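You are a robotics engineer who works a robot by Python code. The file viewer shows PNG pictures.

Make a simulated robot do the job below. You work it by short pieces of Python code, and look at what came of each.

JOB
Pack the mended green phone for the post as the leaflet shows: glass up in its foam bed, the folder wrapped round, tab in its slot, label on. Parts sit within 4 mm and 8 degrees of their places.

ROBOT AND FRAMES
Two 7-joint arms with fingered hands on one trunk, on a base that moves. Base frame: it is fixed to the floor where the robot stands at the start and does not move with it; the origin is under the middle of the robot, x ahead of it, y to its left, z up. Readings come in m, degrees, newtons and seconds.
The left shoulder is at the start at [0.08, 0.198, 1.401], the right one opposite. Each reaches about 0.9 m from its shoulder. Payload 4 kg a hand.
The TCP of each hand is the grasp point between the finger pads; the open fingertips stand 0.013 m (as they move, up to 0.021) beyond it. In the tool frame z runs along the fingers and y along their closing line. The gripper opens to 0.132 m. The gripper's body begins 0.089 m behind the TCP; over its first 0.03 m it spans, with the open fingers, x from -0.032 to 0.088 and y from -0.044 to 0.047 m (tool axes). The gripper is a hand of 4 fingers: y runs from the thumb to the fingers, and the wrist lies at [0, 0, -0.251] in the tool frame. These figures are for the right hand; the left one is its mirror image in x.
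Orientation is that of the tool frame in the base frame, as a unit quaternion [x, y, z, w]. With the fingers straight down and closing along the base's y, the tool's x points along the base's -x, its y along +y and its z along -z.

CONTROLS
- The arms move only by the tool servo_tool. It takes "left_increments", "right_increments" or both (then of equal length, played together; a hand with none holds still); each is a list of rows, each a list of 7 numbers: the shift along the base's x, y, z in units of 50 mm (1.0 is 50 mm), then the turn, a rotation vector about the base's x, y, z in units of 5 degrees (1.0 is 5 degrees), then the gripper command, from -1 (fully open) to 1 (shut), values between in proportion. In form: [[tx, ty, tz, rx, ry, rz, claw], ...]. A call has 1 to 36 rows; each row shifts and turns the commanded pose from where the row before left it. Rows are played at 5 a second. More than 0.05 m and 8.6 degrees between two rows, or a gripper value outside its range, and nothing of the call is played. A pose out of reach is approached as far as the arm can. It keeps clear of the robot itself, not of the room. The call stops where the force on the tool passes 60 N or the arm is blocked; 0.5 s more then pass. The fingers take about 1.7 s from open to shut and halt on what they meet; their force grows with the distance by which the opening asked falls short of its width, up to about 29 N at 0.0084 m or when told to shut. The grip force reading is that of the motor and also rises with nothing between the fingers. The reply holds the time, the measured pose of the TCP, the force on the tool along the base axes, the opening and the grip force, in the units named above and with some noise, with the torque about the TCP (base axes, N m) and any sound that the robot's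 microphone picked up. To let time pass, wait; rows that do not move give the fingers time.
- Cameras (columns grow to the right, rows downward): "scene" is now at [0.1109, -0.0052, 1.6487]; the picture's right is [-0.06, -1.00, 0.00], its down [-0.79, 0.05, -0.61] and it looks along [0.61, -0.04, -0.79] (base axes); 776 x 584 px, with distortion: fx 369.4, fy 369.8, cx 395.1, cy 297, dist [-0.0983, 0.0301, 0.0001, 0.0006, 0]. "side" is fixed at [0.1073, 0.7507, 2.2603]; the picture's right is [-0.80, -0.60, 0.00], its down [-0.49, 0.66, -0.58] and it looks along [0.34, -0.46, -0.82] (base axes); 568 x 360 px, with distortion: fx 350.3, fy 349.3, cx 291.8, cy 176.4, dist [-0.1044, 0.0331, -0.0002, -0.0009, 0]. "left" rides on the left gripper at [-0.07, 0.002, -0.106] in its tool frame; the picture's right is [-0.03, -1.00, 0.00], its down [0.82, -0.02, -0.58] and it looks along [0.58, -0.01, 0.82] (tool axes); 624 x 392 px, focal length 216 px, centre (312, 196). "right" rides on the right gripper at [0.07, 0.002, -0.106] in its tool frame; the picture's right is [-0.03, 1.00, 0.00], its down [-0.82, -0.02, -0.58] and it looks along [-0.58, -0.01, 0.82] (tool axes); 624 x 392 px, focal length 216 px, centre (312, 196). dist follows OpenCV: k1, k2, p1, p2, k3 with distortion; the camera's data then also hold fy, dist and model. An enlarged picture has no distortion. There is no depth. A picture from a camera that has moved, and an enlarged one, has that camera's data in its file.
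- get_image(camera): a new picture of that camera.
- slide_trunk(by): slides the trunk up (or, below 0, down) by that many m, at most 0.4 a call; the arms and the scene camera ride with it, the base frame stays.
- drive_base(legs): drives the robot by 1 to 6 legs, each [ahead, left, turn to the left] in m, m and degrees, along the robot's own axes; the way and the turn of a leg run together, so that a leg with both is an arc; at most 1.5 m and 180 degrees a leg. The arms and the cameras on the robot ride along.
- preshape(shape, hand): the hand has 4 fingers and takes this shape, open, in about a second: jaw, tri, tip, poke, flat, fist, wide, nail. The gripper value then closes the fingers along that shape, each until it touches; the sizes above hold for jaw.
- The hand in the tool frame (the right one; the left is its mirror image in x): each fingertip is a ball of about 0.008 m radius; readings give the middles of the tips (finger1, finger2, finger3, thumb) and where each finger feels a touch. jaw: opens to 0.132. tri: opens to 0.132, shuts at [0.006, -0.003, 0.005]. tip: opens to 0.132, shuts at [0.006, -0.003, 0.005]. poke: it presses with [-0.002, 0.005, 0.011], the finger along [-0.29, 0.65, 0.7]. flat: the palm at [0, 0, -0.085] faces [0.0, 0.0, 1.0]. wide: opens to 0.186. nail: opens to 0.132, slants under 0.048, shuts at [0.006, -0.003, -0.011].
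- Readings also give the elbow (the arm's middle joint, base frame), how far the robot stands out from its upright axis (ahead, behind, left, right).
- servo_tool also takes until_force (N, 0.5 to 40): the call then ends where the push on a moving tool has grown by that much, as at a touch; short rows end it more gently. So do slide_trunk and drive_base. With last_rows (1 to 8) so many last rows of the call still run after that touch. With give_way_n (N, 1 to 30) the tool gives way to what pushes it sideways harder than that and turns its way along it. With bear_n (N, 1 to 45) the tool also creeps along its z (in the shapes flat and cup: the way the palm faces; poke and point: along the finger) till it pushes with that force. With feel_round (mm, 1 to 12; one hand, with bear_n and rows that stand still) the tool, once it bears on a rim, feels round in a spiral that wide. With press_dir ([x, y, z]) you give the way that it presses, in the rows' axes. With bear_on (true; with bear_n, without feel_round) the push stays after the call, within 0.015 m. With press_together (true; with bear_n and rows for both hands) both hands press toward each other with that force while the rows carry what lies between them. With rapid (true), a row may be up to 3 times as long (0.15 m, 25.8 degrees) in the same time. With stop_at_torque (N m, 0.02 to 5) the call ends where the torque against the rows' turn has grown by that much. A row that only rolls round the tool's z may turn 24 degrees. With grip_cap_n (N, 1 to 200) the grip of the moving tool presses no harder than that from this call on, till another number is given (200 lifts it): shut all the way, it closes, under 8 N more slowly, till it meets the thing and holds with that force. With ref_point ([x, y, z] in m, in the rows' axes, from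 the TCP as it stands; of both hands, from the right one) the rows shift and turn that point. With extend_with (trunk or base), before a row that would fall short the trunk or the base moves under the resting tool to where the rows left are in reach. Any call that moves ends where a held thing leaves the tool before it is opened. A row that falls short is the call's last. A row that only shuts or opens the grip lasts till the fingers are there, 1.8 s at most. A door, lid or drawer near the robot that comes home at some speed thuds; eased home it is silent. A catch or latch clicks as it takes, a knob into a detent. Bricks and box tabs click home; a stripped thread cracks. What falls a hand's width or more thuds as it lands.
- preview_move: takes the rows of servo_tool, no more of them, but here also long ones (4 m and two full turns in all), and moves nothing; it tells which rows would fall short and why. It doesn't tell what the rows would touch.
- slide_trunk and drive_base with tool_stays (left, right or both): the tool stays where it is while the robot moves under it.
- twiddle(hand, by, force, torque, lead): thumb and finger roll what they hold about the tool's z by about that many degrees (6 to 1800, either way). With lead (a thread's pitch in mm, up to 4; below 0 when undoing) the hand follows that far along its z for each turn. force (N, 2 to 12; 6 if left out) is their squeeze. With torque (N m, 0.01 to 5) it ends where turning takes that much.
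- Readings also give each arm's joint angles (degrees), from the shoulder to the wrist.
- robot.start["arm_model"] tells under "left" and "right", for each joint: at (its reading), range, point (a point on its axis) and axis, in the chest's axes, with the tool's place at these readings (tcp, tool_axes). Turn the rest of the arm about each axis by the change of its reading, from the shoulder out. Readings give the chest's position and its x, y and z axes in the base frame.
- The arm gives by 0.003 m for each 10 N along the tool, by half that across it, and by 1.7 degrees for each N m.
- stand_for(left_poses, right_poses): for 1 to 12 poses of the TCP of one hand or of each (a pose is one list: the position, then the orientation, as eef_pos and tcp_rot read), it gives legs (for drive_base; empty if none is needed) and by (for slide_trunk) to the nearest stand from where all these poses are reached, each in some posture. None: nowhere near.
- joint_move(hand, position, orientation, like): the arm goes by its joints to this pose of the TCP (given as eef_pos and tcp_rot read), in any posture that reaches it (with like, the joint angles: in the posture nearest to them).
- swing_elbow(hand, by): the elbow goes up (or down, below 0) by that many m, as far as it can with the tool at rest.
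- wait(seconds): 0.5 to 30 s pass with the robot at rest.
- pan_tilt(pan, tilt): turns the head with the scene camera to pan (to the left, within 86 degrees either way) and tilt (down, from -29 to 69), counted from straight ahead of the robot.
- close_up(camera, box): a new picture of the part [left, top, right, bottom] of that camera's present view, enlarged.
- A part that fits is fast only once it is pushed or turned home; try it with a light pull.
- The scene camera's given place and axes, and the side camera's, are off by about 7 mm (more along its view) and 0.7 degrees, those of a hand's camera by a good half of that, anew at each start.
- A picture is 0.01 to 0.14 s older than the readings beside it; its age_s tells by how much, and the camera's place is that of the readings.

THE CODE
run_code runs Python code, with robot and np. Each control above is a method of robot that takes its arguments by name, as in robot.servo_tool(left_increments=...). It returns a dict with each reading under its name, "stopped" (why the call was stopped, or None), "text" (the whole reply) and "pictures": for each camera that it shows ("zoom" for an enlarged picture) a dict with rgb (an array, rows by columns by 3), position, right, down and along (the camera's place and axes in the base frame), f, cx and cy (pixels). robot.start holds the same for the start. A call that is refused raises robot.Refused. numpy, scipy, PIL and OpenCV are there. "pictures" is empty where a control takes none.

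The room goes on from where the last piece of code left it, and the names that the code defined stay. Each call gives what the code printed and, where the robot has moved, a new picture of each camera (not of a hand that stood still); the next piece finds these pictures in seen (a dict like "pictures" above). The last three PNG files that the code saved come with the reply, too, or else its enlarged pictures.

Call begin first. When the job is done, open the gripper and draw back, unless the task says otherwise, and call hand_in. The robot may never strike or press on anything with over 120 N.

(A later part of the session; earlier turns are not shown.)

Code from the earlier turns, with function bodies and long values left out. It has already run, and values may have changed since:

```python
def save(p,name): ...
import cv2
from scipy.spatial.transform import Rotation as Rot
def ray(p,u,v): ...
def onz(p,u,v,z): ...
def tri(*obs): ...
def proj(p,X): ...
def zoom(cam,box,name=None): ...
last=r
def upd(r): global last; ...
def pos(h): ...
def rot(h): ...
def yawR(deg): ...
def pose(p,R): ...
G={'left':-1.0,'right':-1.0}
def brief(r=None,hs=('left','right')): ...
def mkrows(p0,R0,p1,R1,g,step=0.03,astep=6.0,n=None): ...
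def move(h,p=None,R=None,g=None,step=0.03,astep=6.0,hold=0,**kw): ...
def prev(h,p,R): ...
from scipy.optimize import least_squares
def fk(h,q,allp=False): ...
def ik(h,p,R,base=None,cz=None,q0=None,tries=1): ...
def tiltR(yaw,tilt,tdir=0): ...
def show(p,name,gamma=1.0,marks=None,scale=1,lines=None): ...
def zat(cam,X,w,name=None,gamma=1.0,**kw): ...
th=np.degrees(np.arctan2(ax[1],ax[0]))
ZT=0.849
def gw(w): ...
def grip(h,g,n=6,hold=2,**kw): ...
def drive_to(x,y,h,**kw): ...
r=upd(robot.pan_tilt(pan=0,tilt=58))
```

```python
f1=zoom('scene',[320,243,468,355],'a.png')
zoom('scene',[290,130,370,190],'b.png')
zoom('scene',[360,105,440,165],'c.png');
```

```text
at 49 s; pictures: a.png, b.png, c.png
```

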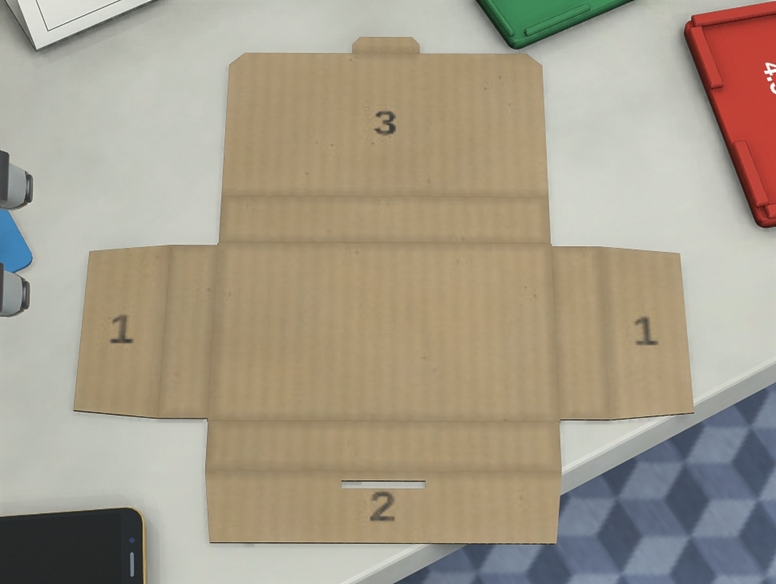

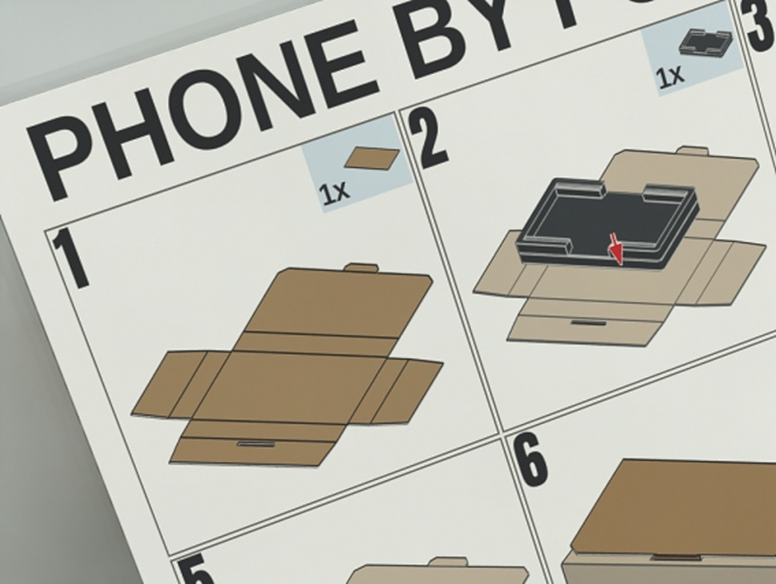

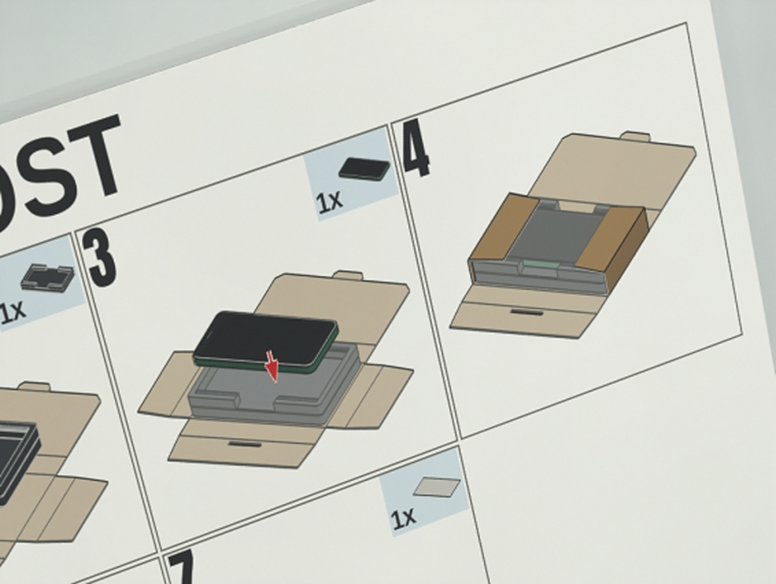

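```python
FP={'BL':(218,244),'BR':(552,246),'FR':(560,420),'FL':(208,418),'L1far':(89,252),'L1near':(74,411),'R1far':(680,253),'R1near':(694,413),'F2L':(210,543),'F2R':(557,543),'slotTL':(341,480),'slotTR':(426,481),'slotBR':(426,488),'slotBL':(341,488),
'lidL':(245,53),'lidR':(528,54),'lidL2':(230,65),'lidR2':(543,66),'tabL':(352,53),'tabR':(420,54),'tabtipL':(358,37),'tabtipR':(413,37),'cr3L':(222,194),'cr3R':(549,196),'cr2L':(205,471),'cr2R':(562,473),'cr1L':(167,245),'cr1R':(603,247)}
W={k:onz(f1,*v,0.851) for k,v in FP.items()}
FC=(W['BL']+W['BR']+W['FR']+W['FL'])/4; d=W['BL']+W['FL']-W['BR']-W['FR']; FA=np.degrees(np.arctan2(d[1],d[0]))-90
print(FC,FA)
def F2W(a,b,h=0): return np.r_[FC[:2],ZT]+Rot.from_euler('z',FA,degrees=True).apply([a,b,h])
def W2F(p): return Rot.from_euler('z',-FA,degrees=True).apply(np.array(p)-np.r_[FC[:2],ZT])
for k in W: print(k,W2F(W[k])[:2]*1000)
r=drive_to(0.225,0.755,-32.5); brief(r)
print(prev('left',F2W(-0.03,0.02,0.15),tiltR(FA,20,FA)))
```

```text
[0.6603 0.4699 0.851 ] -32.908992758133
BL [49.0196 83.6613]
BR [ 48.9547 -83.2103]
FR [-48.9547 -83.4033]
FL [-49.0196  82.9522]
L1far [ 43.8345 147.7034]
L1near [-45.7132 146.6596]
R1far [  45.2295 -146.8297]
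R1near [ -44.7887 -146.9839]
F2L [-113.1209   78.309 ]
F2R [-112.0431  -79.5895]
slotTL [-81.0078  19.3791]
slotTR [-81.2522 -20.0413]
slotBR [-84.8334 -20.0345]
slotBL [-85.1013  19.2909]
lidL [170.4662  75.995 ]
lidR [170.7969 -74.8834]
lidL2 [162.312   83.5713]
lidR2 [162.7512 -82.6017]
tabL [170.8476  18.9387]
tabR [170.4121 -17.3195]
tabtipL [181.7788  15.9233]
tabtipR [181.9757 -13.5688]
cr3L [79.3039 83.308 ]
cr3R [ 79.1912 -82.7947]
cr2L [-76.8092  82.7299]
cr2R [-76.7102 -83.255 ]
cr1L [ 48.2525 109.1094]
cr1R [  48.5316 -108.648 ]
t 51.1 stopped None base [0.2256, 0.7516, -32.6] chest z 1.4132
  left [0.7348 0.6858 1.1082] z [ 0.35  -0.228 -0.908] y [ 0.546  0.838 -0.   ] F [-0.6, -0.1, -0.4] w 0.1316 gf 0.2 q [4.6, -34.5, 67.6, 100.5, 128.8, 139.3, -147.1]
  right [0.4228 0.1779 1.0686] z [-0.005  0.004 -1.   ] y [ 0.911 -0.412 -0.006] F [0.1, 0.9, 0.3] w 0.0928 gf 12.0 q [24.7, -10.0, 78.9, 47.0, 112.7, 156.5, 79.5]
  >> right_touch: [[0.0187, 0.0486, 0.0057], [-0.018, 0.0482, 0.0061], [-0.018, -0.048, 0.0052], [0.0184, -0.0478, 0.0065]]
every row is in reach
left fingertips at the last pose, as now bent (base frame): [[0.698, 0.558, 1.003], [0.669, 0.576, 0.991], [0.589, 0.452, 0.991], [0.618, 0.434, 1.003]]
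at 51 s; pictures: scene, right, left, side
```

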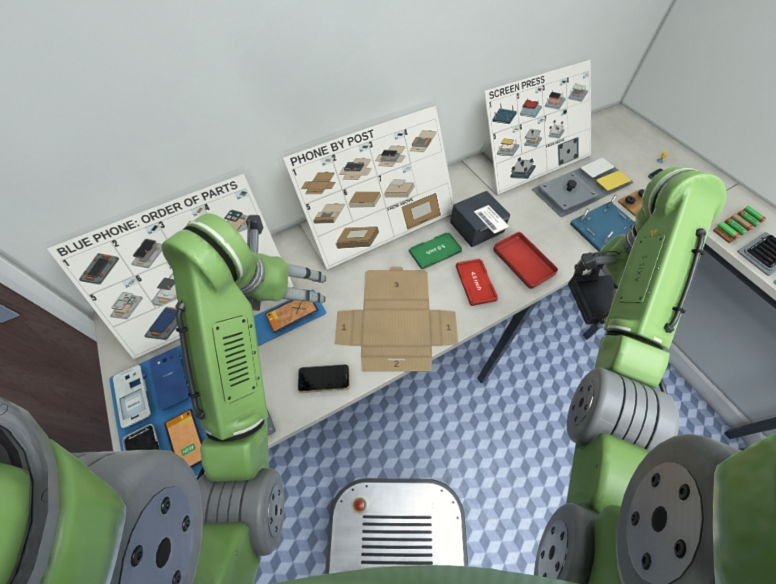

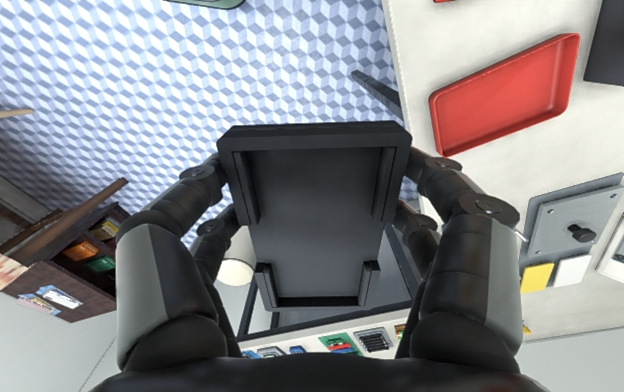

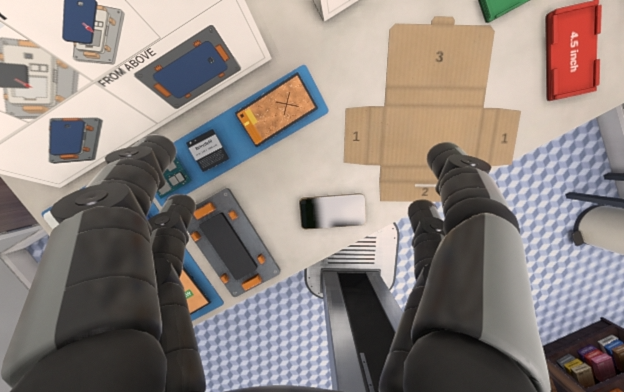

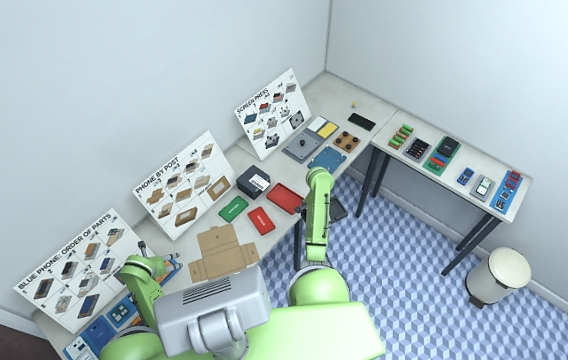

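```python
def snap(cam):
    p=robot.get_image(camera=cam)['pictures'][cam]
    if cam in('left','right'): p['tp']=pos(cam); p['tR']=rot(cam)
    return p
def safe(h,p,R,**kw):
    t=prev(h,p,R)
    if not t.startswith('every'):
        print('NOT MOVED:',t.split('\n')[0]); raise RuntimeError('reach')
    return move(h,p,R,**kw)
VL=[]
r=safe('left',F2W(-0.03,0.02,0.15),tiltR(FA,20,FA)); r=upd(robot.wait(seconds=0.5)); brief(r,['left']); VL.append(snap('left'))
r=safe('left',F2W(0.0,-0.02,0.13),tiltR(FA+90,10,FA-90)); r=upd(robot.wait(seconds=0.5)); brief(r,['left']); VL.append(snap('left'))
r=safe('left',F2W(0.03,0.0,0.13),tiltR(FA+180,0)); r=upd(robot.wait(seconds=0.5)); brief(r,['left']); VL.append(snap('left'))
for p,n in zip(VL,'abc'): show(p,n+'.png',scale=2,marks=list(W.values()))
```

```text
t 53.7 stopped None base [0.2252, 0.7518, -32.6] chest z 1.4141
  left [0.6407 0.5062 1.0007] z [ 0.296 -0.187 -0.937] y [0.54  0.842 0.002] F [0.2, 0.5, -0.1] w 0.1316 gf 0.0 q [-29.9, -14.7, 45.9, 86.5, 126.5, 123.9, -106.6]
  >> right_touch: [[0.0176, 0.0485, 0.0056], [-0.0183, 0.0484, 0.0065], [-0.0176, -0.0484, 0.0057], [0.0179, -0.0483, 0.0059]]
t 57.8 stopped None base [0.2252, 0.7518, -32.6] chest z 1.4147
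  left [0.65   0.4529 0.9774] z [-0.092 -0.148 -0.985] y [-0.841  0.542 -0.003] F [0.4, -0.7, -0.3] w 0.1316 gf 0.1 q [-22.0, 13.1, 27.3, 71.6, 137.4, 137.6, -27.1]
  >> right_touch: [[0.0173, 0.0484, 0.0061], [-0.018, 0.0481, 0.0059], [-0.0174, -0.0481, 0.0053], [0.0181, -0.0481, 0.0059]]
t 62.4 stopped None base [0.2252, 0.7518, -32.6] chest z 1.4147
  left [0.6862 0.4523 0.9794] z [ 0.002 -0.001 -1.   ] y [-0.547 -0.837 -0.001] F [0.2, -0.3, 0.3] w 0.1316 gf 0.1 q [-23.3, 25.0, 16.7, 68.7, 123.9, 142.6, 57.0]
  >> right_touch: [[0.0176, 0.048, 0.0059], [-0.0176, 0.048, 0.006], [-0.019, -0.0484, 0.006], [0.0185, -0.0469, 0.0058]]
at 62 s; pictures: scene, right, left, side, a.png, b.png, c.png
```

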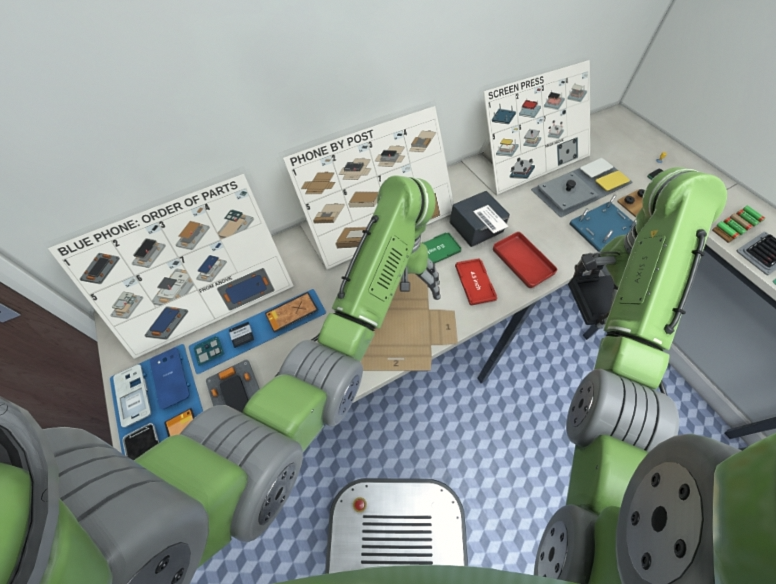

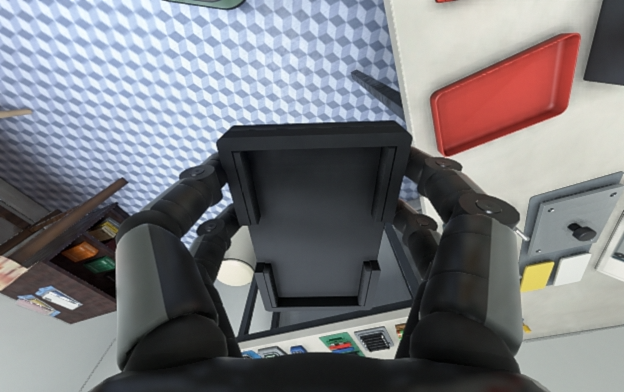

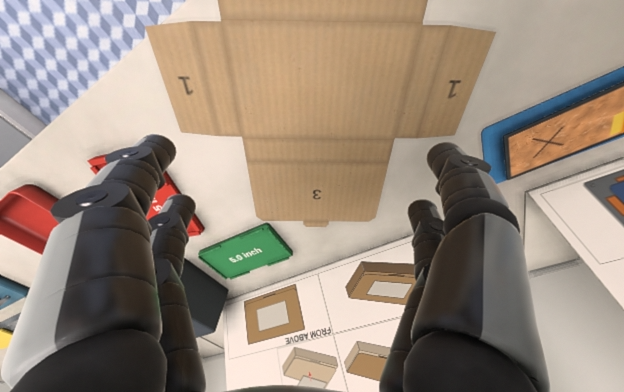

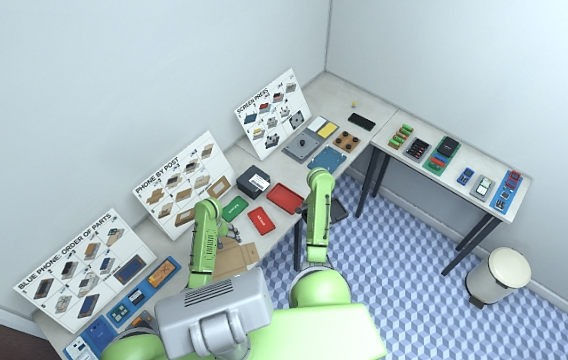

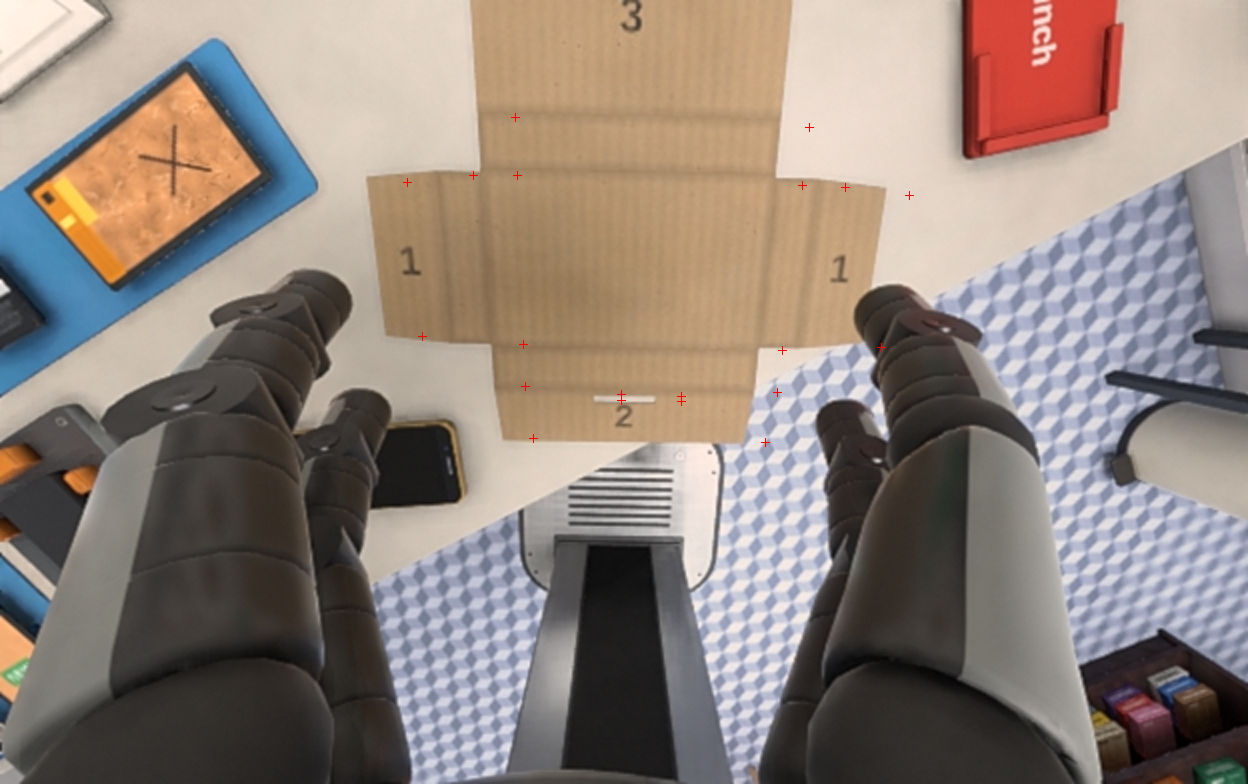

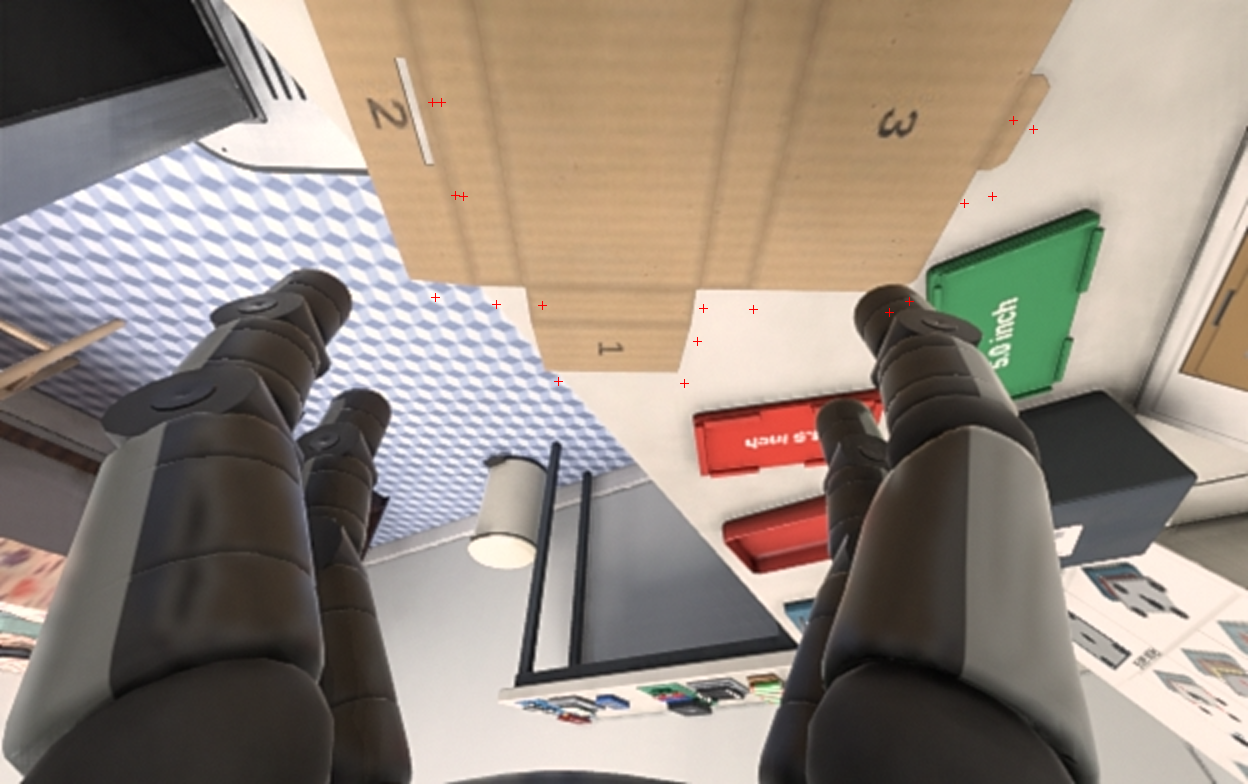

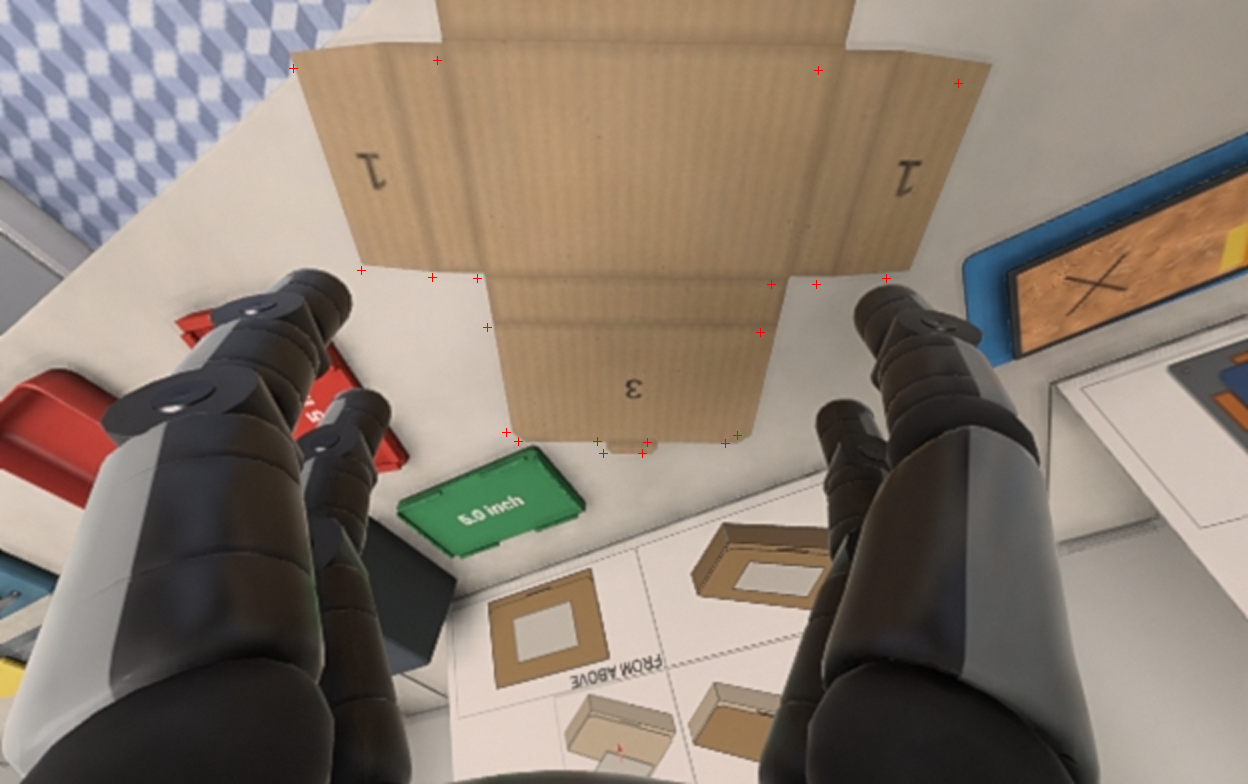

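```python
def cmat(p): return np.array([p['right'],p['down'],p['along']],float).T
def corr(p,x):
    q=dict(p); C=cmat(p); U,_,Vt=np.linalg.svd(C); C=U@Vt
    q['position']=np.array(p['position'])+C@x[:3]; C2=C@Rot.from_rotvec(x[3:6]).as_matrix()
    q['right'],q['down'],q['along']=C2.T
    return q
def sub(p,u,v,w=3):
    a=np.asarray(p['rgb']).astype(np.float32); g=(a[...,2]).astype(np.float32)
    c=cv2.cornerSubPix(g,np.array([[[u,v]]],np.float32),(w,w),(-1,-1),(3,40,1e-3))[0,0]
    return c if np.linalg.norm(c-[u,v])<1.5 else np.array([u,v])
O=[{'BL':(481,171),'BR':(776,177),'FR':(759,348),'FL':(492,344),'L1far':(367,177),'L1near':(386,335),'R1far':(886,188),'F2L':(503,439),'F2R':(744,443)},
{'BR':(696,290),'FR':(526,287),'R1far':(678,372),'R1near':(545,371),'F2R':(410,280),'tabR':(977,170),'tabL':(1029,74)},
{'FR':(441,42),'FL':(846,49),'R1near':(290,53),'L1near':(991,64),'R1far':(362,264),'L1far':(911,270),'BR':(485,273),'BL':(790,276),'tabR':(606,442),'tabL':(657,443)}]
O=[{k:sub(p,(u+.5)/2-.5,(v+.5)/2-.5) for k,(u,v) in o.items()} for p,o in zip(VL,O)]
names=sorted(set(k for o in O for k in o))
def BA(views,obs,names,W0,zp=0.851,zs=0.002):
    n=len(views)
    def f(x):
        res=[x[:3]/0.004,x[3:6]/np.radians(0.4),[(x[6]-zp)/zs]]
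        dv=x[7:7+6*n].reshape(n,6); P=x[7+6*n:].reshape(-1,2)
        res+= [(dv[:,:3]/0.0005).ravel(),(dv[:,3:]/np.radians(0.1)).ravel()]
        for i,(p,o) in enumerate(zip(views,obs)):
            q=corr(p,x[:6]+dv[i])
            for k,uv in o.items(): res.append((proj(q,np.r_[P[names.index(k)],x[6]])[0]-uv)/0.4)
        return np.concatenate(res)
    x0=np.r_[np.zeros(6),zp,np.zeros(6*n),np.concatenate([W0[k][:2] for k in names])]
    s=least_squares(f,x0,x_scale=0.001); x=s.x
    cov=np.linalg.inv(s.jac.T@s.jac)
    print('mount',x[:3]*1000,np.degrees(x[3:6]),'sd',np.sqrt(np.diag(cov))[:3]*1000,np.degrees(np.sqrt(np.diag(cov))[3:6]),'z',x[6],'rms',np.sqrt(np.mean(s.fun[7+6*n:]**2))*0.4, 'max dv',np.abs(x[7:7+6*n].reshape(n,6)).max(0))
    return x[:6],{k:np.r_[x[7+6*n:].reshape(-1,2)[i],x[6]] for i,k in enumerate(names)}
CL,W2=BA(VL,O,names,W)
FC=(W2['BL']+W2['BR']+W2['FR']+W2['FL'])/4; d=W2['BL']+W2['FL']-W2['BR']-W2['FR']+W2['L1far']+W2['L1near']-W2['R1far']-W2['R1near']; FA=np.degrees(np.arctan2(d[1],d[0]))-90
print(FC,FA)
for k in W2: print(k,W2F(W2[k])*1000)
```

```text
mount [5.115  2.0605 3.9111] [-0.0132  0.1587  0.0584] sd [0.8086 1.2849 2.5941] [0.1655 0.2159 0.3261] z 0.852591570222574 rms 0.1509398978619255 max dv [0.0001 0.0003 0.0004 0.0008 0.0001 0.0005]
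[0.6652 0.4813 0.8526] -32.35227172567011
BL [49.3526 84.8372  3.5916]
BR [ 49.4422 -84.874    3.5916]
F2L [-113.3539   80.535     3.5916]
F2R [-113.6068  -80.5515    3.5916]
FL [-49.3558  84.996    3.5916]
FR [-49.4391 -84.9592   3.5916]
L1far [ 45.0849 149.6295   3.5916]
L1near [-45.1455 149.6737   3.5916]
R1far [  45.0684 -149.499     3.5916]
R1near [ -45.1352 -149.5026    3.5916]
tabL [173.3881  18.6625   3.5916]
tabR [173.5061 -18.6409   3.5916]
at 62 s; pictures: none, as the robot has not moved
```

```python
CAL={'left':CL,'right':np.zeros(6)}
def cal(p,cam): return corr(p,CAL[cam]) if cam in CAL else p
r=safe('left',F2W(-0.13,0.10,0.06),tiltR(FA+180,0)); 
r=upd(robot.preshape(shape='nail',hand='left')); brief(r,['left']); print(r['left_fingertips'])
for w in (0.06,0.048,0.04,0.02,0.0):
    r=grip('left',gw(w),n=2,hold=2); print(w,r['left_grip_width'],r['left_fingertips'])
    if w==0.04:
        za=zoom('left',[190,60,440,217],'a.png'); 
        zb=zat('scene',pos('left')+[0,0,0.03],110,'b.png')
zc2=zat('scene',pos('left')+[0,0,0.03],110,'c.png')
```

```text
t 66.0 stopped None base [0.2252, 0.7518, -32.6] chest z 1.4133
  left [0.608  0.636  0.9096] z [-0.004 -0.001 -1.   ] y [-0.534 -0.846  0.003] F [-1.3, -0.1, -0.3] w 0.1316 gf 0.0 q [-16.1, -14.0, 22.0, 102.3, 124.4, 142.5, 50.9]
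  >> right_touch: [[0.0184, 0.0473, 0.0059], [-0.0183, 0.0482, 0.0063], [-0.0186, -0.0477, 0.0055], [0.0183, -0.0482, 0.0069]]
[[-0.0181, 0.0732, 0.0052], [0.0179, 0.0741, 0.0046], [0.018, -0.0745, 0.0046], [-0.0178, -0.0743, 0.0047]]
0.06 0.0594 [[-0.0179, 0.0385, -0.0033], [0.0184, 0.0381, -0.0036], [0.0177, -0.0382, -0.0035], [-0.0177, -0.0378, -0.0019]]
0.048 0.0483 [[-0.0178, 0.0307, -0.01], [0.0181, 0.0309, -0.0111], [0.018, -0.0318, -0.0111], [-0.0183, -0.0322, -0.0109]]
0.04 0.0396 [[-0.0175, 0.0283, -0.0102], [0.0181, 0.0276, -0.0109], [0.0184, -0.0279, -0.0112], [-0.0183, -0.0277, -0.0113]]
0.02 0.0192 [[-0.0176, 0.0167, -0.0111], [0.0172, 0.0169, -0.0105], [0.0176, -0.0177, -0.0113], [-0.0184, -0.0182, -0.0096]]
0.0 0.0 [[-0.0176, 0.0044, -0.0119], [0.0175, 0.0051, -0.0107], [0.018, -0.0042, -0.0117], [-0.0176, -0.0051, -0.0117]]
at 75 s; pictures: scene, left, side, a.png, b.png, c.png
```

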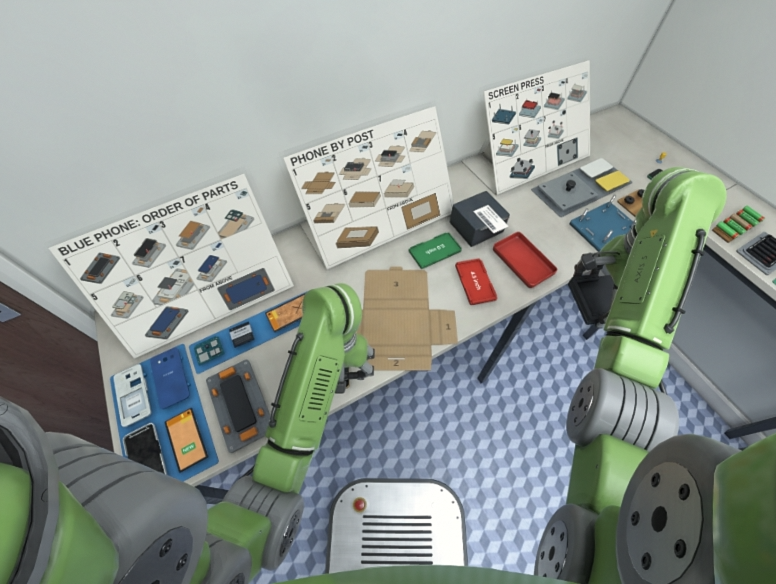

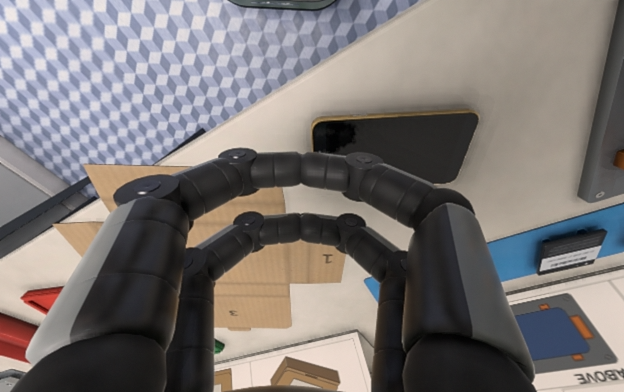

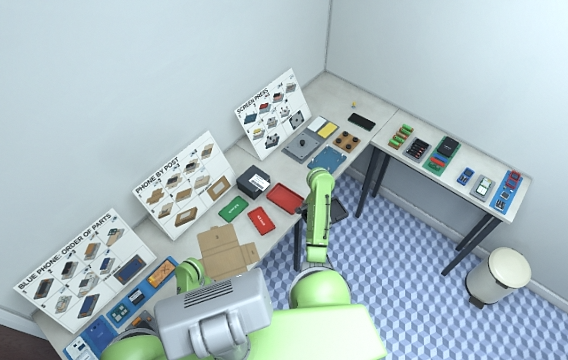

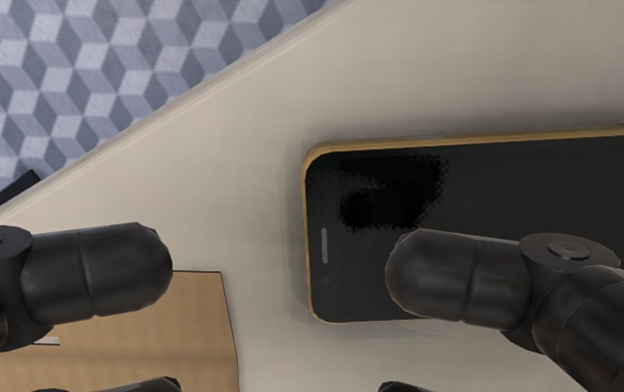

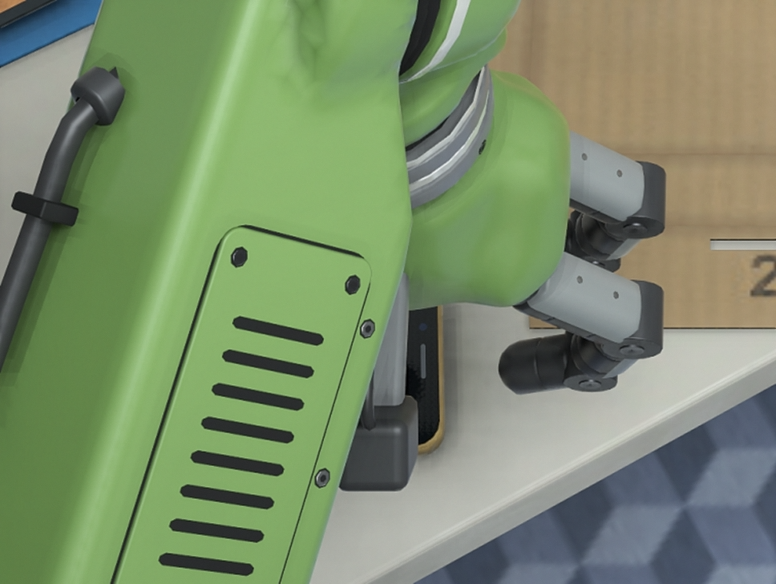

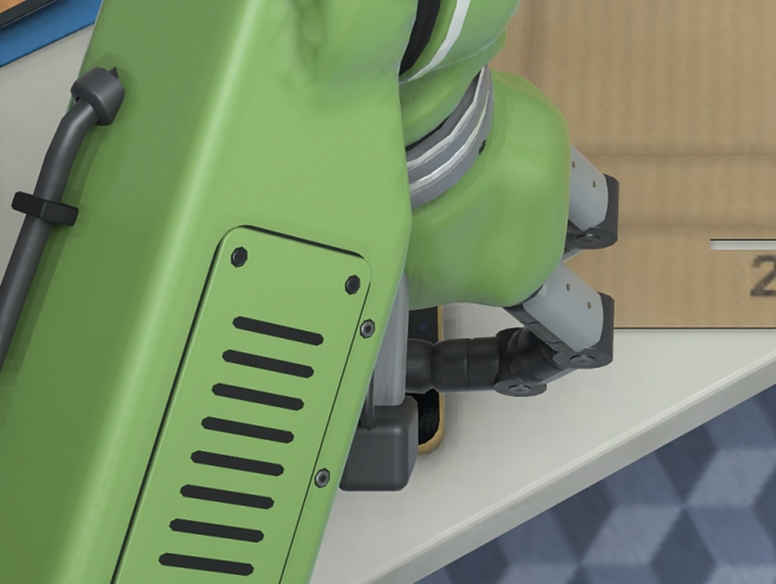

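```python
r=grip('left',-1,n=2,hold=1)
r=upd(robot.preshape(shape='jaw',hand='left'))
r=safe('left',F2W(-0.10,0.16,0.13),tiltR(FA+150,0))
r=safe('left',F2W(-0.06,0.30,0.13),tiltR(FA+80,0)); brief(r,['left'])
r=safe('right',F2W(-0.05,-0.15,0.18),yawR(FA-90)); brief(r,['right'])
r=safe('right',F2W(0.0,0.05,0.10),yawR(FA-90)); brief(r)
```

```text
t 83.3 stopped None base [0.2252, 0.7518, -32.6] chest z 1.4267
  left [0.7751 0.7664 0.9784] z [-0.01  -0.007 -1.   ] y [-0.741  0.672  0.003] F [-0.6, 0.2, 0.0] w 0.132 gf 0.1 q [16.7, -16.6, 58.7, 66.7, 125.9, 140.8, -80.6]
  >> right_touch: [[0.0184, 0.0488, 0.0058], [-0.0182, 0.0483, 0.0064], [-0.0178, -0.0475, 0.0042], [0.018, -0.047, 0.0056]] | left joints allow a turn about the tool's z of: [100.0, -270.0]
t 86.1 stopped None base [0.2252, 0.7518, -32.6] chest z 1.4305
  right [0.5419 0.3813 1.0278] z [ 0.003  0.004 -1.   ] y [ 0.842 -0.539  0.   ] F [-0.2, -0.3, -0.4] w 0.0921 gf 12.0 q [-7.8, -19.2, 68.6, 64.4, 118.1, 150.3, 125.5]
  >> right_touch: [[0.0175, 0.0475, 0.0062], [-0.0179, 0.0481, 0.0058], [-0.0182, -0.0485, 0.0054], [0.0183, -0.0479, 0.0059]] | right joints allow a turn about the tool's z of: [50.0, -310.0]
t 88.2 stopped None base [0.2252, 0.7518, -32.6] chest z 1.4253
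  left [0.7748 0.7677 0.9776] z [-0.011 -0.005 -1.   ] y [-0.741  0.672  0.005] F [0.2, 0.3, -0.5] w 0.132 gf 0.0 q [16.7, -14.9, 55.2, 70.0, 123.7, 143.6, -82.6]
  right [0.6925 0.5228 0.95  ] z [-0.005 -0.007 -1.   ] y [ 0.849 -0.529 -0.   ] F [-0.2, 0.3, 0.7] w 0.0921 gf 12.1 q [-30.5, 17.7, 29.4, 54.2, 134.7, 126.6, 164.9]
  >> right_touch: [[0.0183, 0.0484, 0.0058], [-0.0181, 0.0475, 0.0057], [-0.0187, -0.0478, 0.0044], [0.0184, -0.0481, 0.0061]] | right joints allow a turn about the tool's z of: [10.0, -350.0]
at 88 s; pictures: scene, right, left, side
```

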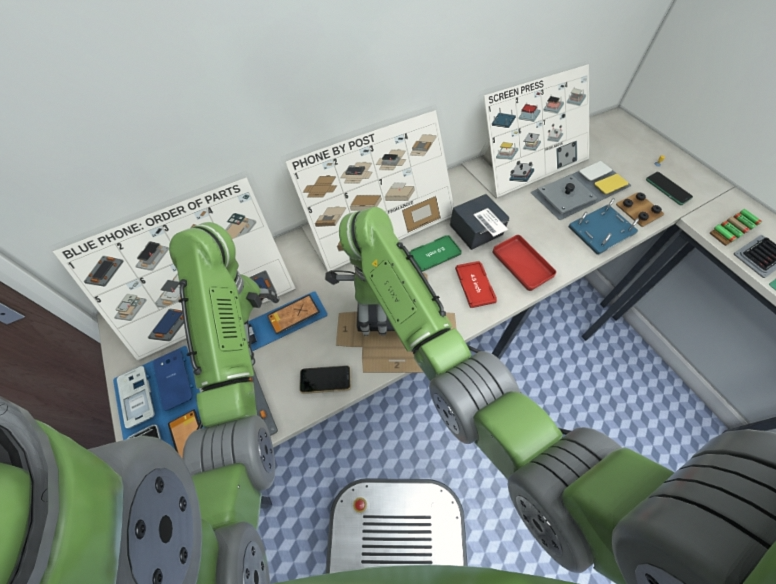

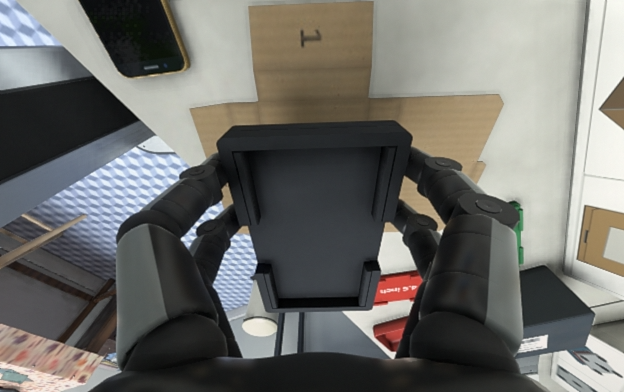

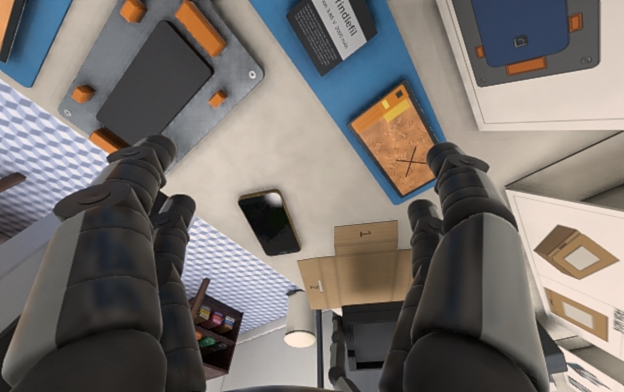

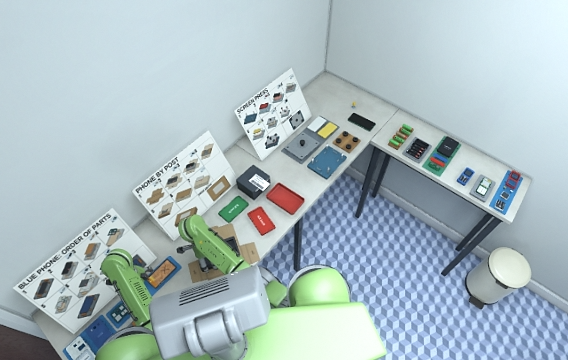

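```python
r=safe('right',F2W(0.0,0.05,0.026),yawR(FA-90),step=0.015); r=upd(robot.wait(seconds=0.5)); brief(r,['right'])
r=safe('left',F2W(-0.02,0.26,0.07),tiltR(FA+90,0)); brief(r,['left'])
base=[F2W(a,b,0.003) for a,b in [(0.0494,0.085),(0.0494,-0.085),(-0.0494,-0.085),(-0.0494,0.085),(0.0494,0.085)]]
z1=cal(zat('left',F2W(0,0.04,0.01),190),'left'); show(z1,'a.png',0.7,scale=2,lines=[base])
z2=zoom('right',[112,10,512,261]); show(z2,'b.png',0.7,scale=2,lines=[base])
z3=zat('scene',F2W(0,0,0.01),130); show(z3,'c.png',0.8)
```

```text
t 90.5 stopped None base [0.2252, 0.7518, -32.6] chest z 1.4085
  right [0.6921 0.5234 0.8742] z [ 0.004  0.005 -1.   ] y [ 0.842 -0.539  0.001] F [0.2, -0.4, -0.4] w 0.0921 gf 11.9 q [-30.2, 21.8, 17.6, 54.0, 142.9, 113.7, 172.6]
  >> right_touch: [[0.0182, 0.0479, 0.0065], [-0.0177, 0.0486, 0.0052], [-0.0181, -0.0478, 0.0045], [0.0184, -0.0486, 0.0064]]
t 92.1 stopped None base [0.2252, 0.7518, -32.6] chest z 1.4084
  left [0.7876 0.711  0.9182] z [ 0.  0. -1.] y [-0.845  0.535  0.   ] F [-0.7, 0.1, 1.0] w 0.132 gf 0.1 q [9.5, -4.4, 40.8, 68.6, 131.5, 132.3, -57.5]
  >> right_touch: [[0.0177, 0.0482, 0.0059], [-0.0182, 0.048, 0.0067], [-0.0185, -0.0475, 0.0045], [0.0181, -0.0487, 0.0058]] | left joints allow a turn about the tool's z of: [120.0, -230.0]
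at 92 s; pictures: scene, right, left, side, a.png, b.png, c.png
```

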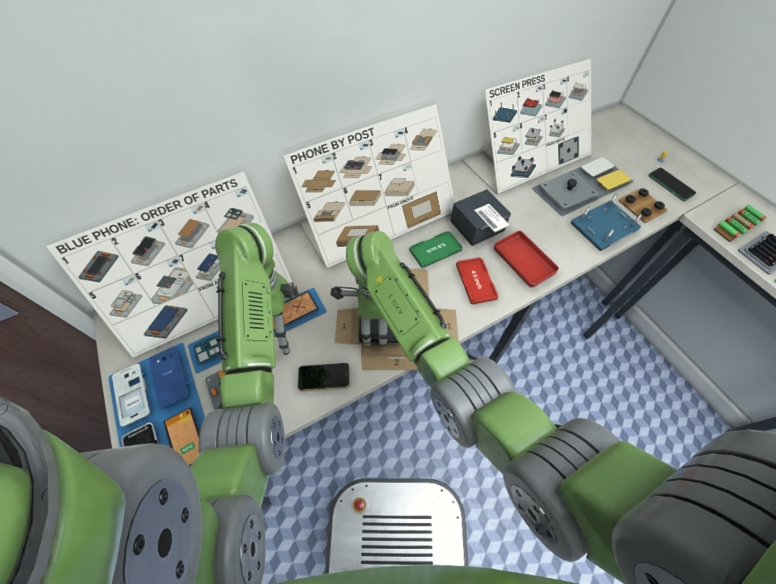

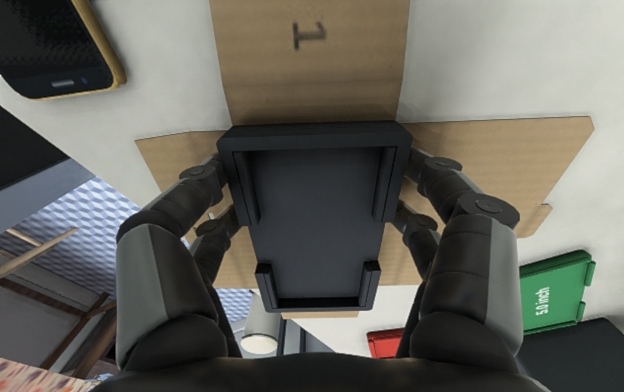

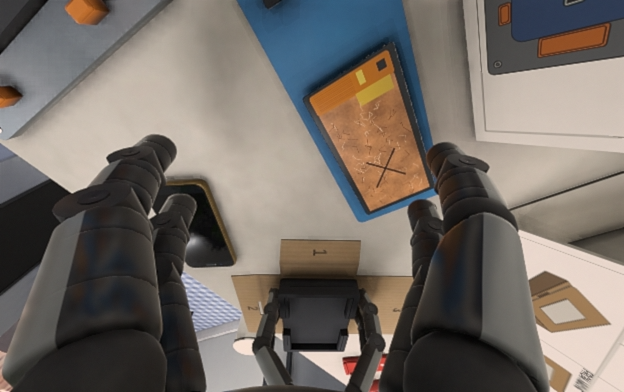

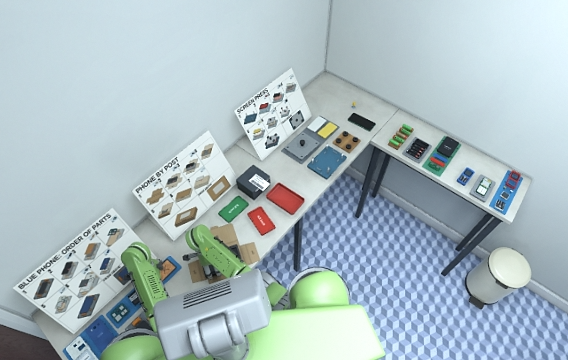

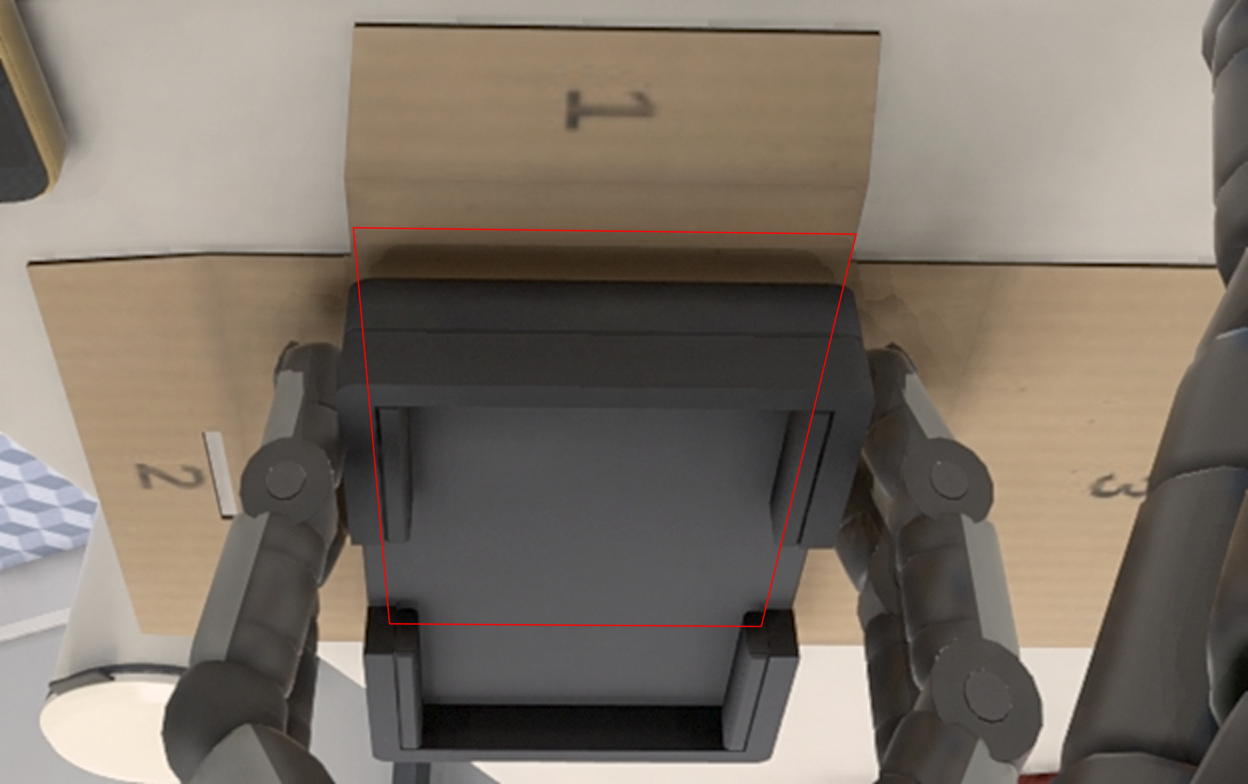

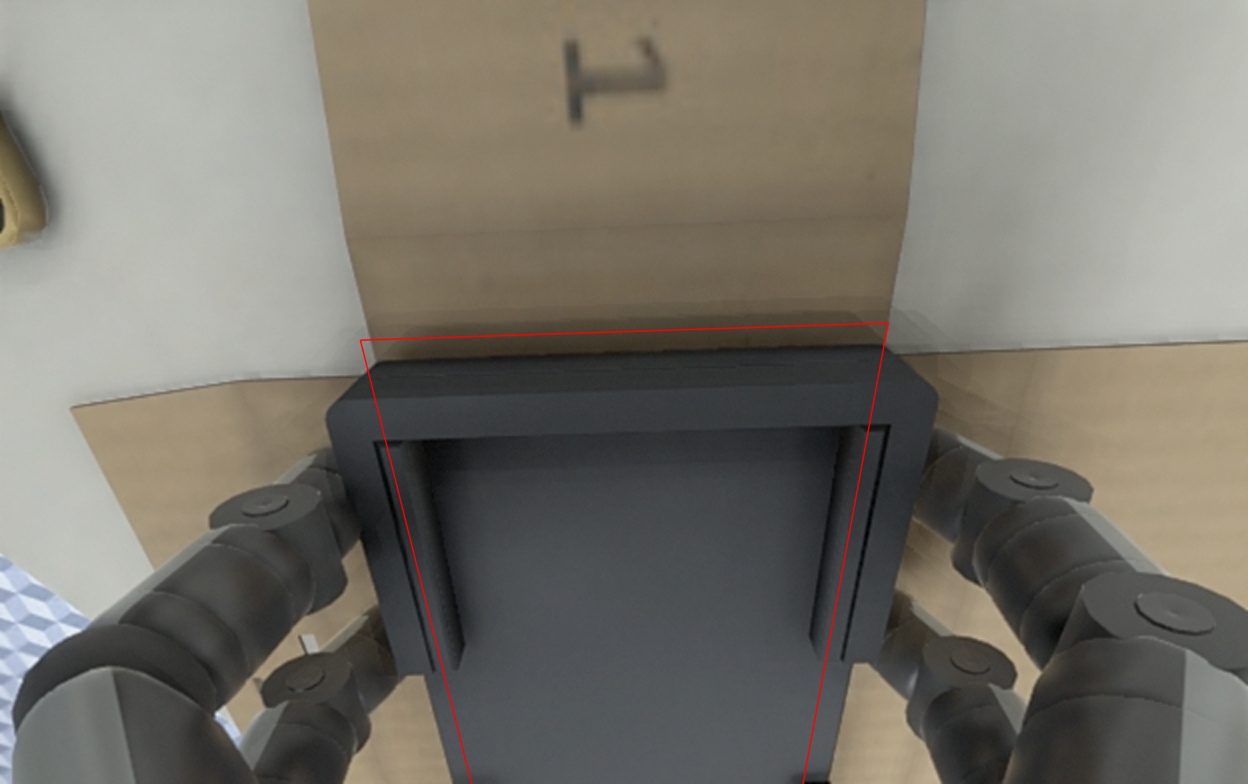

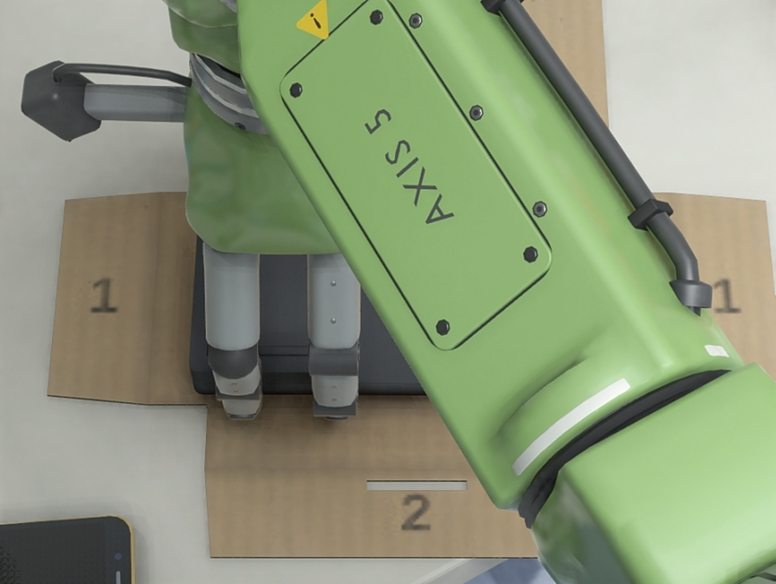

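```python
def s2(p,u,v,s=2): return (p,(u+.5)/s-.5,(v+.5)/s-.5)
for k,uv in {'L1near':(355,26),'L1far':(880,34),'FL':(350,256),'BL':(857,263),'F2L':(28,265),'F2R':(142,632)}.items():
    print(k,[ (W2F(onz(*s2(z1,*uv),z))[:2]*1000).round(1) for z in (0.8526,0.85,0.847)], (W2F(W2[k])[:2]*1000).round(1))
for k,uv in {'F2L':(71,408),'cr2L':(243,381)}.items():
    print('right cam',k,(W2F(onz(*s2(z2,*uv),0.8505))[:2]*1000).round(1))
for k,uv in {'L1far':(65,200),'L1near':(48,395),'FL':(207,404),'F2L':(210,557),'R1far':(765,200),'slotTL':(366,480),'slotTR':(467,480)}.items():
    print('scene',k,(onz(z3,*uv,0.851)-W[k])*1000)
print(z1['tp'],pos('left'), z1['age_s'])
```

```text
L1near [array([-45.8, 142. ]), array([-46.2, 139.3]), array([-46.7, 136.1])] [-45.1 149.7]
L1far [array([ 45. , 142.1]), array([ 46. , 139.3]), array([ 47. , 136.1])] [ 45.1 149.6]
FL [array([-50.4,  76.6]), array([-50.9,  72.8]), array([-51.5,  68.4])] [-49.4  85. ]
BL [array([50.9, 76.3]), array([51.9, 72.6]), array([53.1, 68.2])] [49.4 84.8]
F2L [array([-114.7,   72.3]), array([-116.2,   68.4]), array([-117.9,   64. ])] [-113.4   80.5]
F2R [array([-115. ,  -89.7]), array([-116.5,  -96. ]), array([-118.3, -103.2])] [-113.6  -80.6]
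right cam F2L [-111.9   73.1]
right cam cr2L [-75.1  77.5]
scene L1far [0.178  0.0702 0.    ]
scene L1near [0.3502 0.1717 0.    ]
scene FL [0.1389 0.5424 0.    ]
scene F2L [0.6028 0.5274 0.    ]
scene R1far [0.2478 0.7936 0.    ]
scene slotTL [0.0737 0.5709 0.    ]
scene slotTR [0.4337 0.4261 0.    ]
[0.7876 0.711  0.9182] [0.7876 0.711  0.9182] 0.098
at 92 s; pictures: none, as the robot has not moved
```

```python
def fkw(h,r=None):
    r=r or last
    P,Rt=fk(h,r[h+'_joint angles']); C=np.array(r['chest axes']).T
    return np.array(r['chest position'])+C@P, C@Rt
for h in ('left','right'):
    P,Rt=fkw(h); print(h,(P-pos(h))*1000,(Rot.from_matrix(Rt)*rot(h).inv()).as_rotvec(degrees=True))
r=move('right',F2W(0.0,0.044,0.026),yawR(FA-90))
r=move('right',F2W(0.0,0.044,0.012),yawR(FA-90),step=0.002,until_force=2); r=upd(robot.wait(seconds=0.5)); brief(r,['right']); print(W2F(pos('right')))
z1=cal(zat('left',F2W(0,0.04,0.01),190),'left'); show(z1,'a.png',0.6,scale=2)
z2=zoom('right',[112,60,512,311]); show(z2,'b.png',0.6,scale=2)
z3=zat('scene',F2W(0,0,0.01),130); show(z3,'c.png',0.8)
```

```text
left [-0.2811 -0.2271  0.8457] [-0.1209 -0.1115  0.1359]
right [-1.3002  0.0151  0.5922] [-0.0325 -0.01    0.0441]
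t 95.0 stopped None base [0.2252, 0.7518, -32.6] chest z 1.4085
  right [0.6902 0.5189 0.8675] z [-0.001 -0.003 -1.   ] y [ 0.847 -0.531  0.001] F [0.1, 0.0, 1.2] w 0.0918 gf 12.0 q [-29.9, 21.9, 16.8, 53.5, 143.1, 112.5, 172.4]
  >> right_touch: [[0.0187, 0.049, 0.0058], [-0.0182, 0.048, 0.006], [-0.0182, -0.0484, 0.0053], [0.018, -0.0482, 0.0047]]
[0.001  0.0451 0.0185]
at 95 s; pictures: scene, right, side, a.png, b.png, c.png
```

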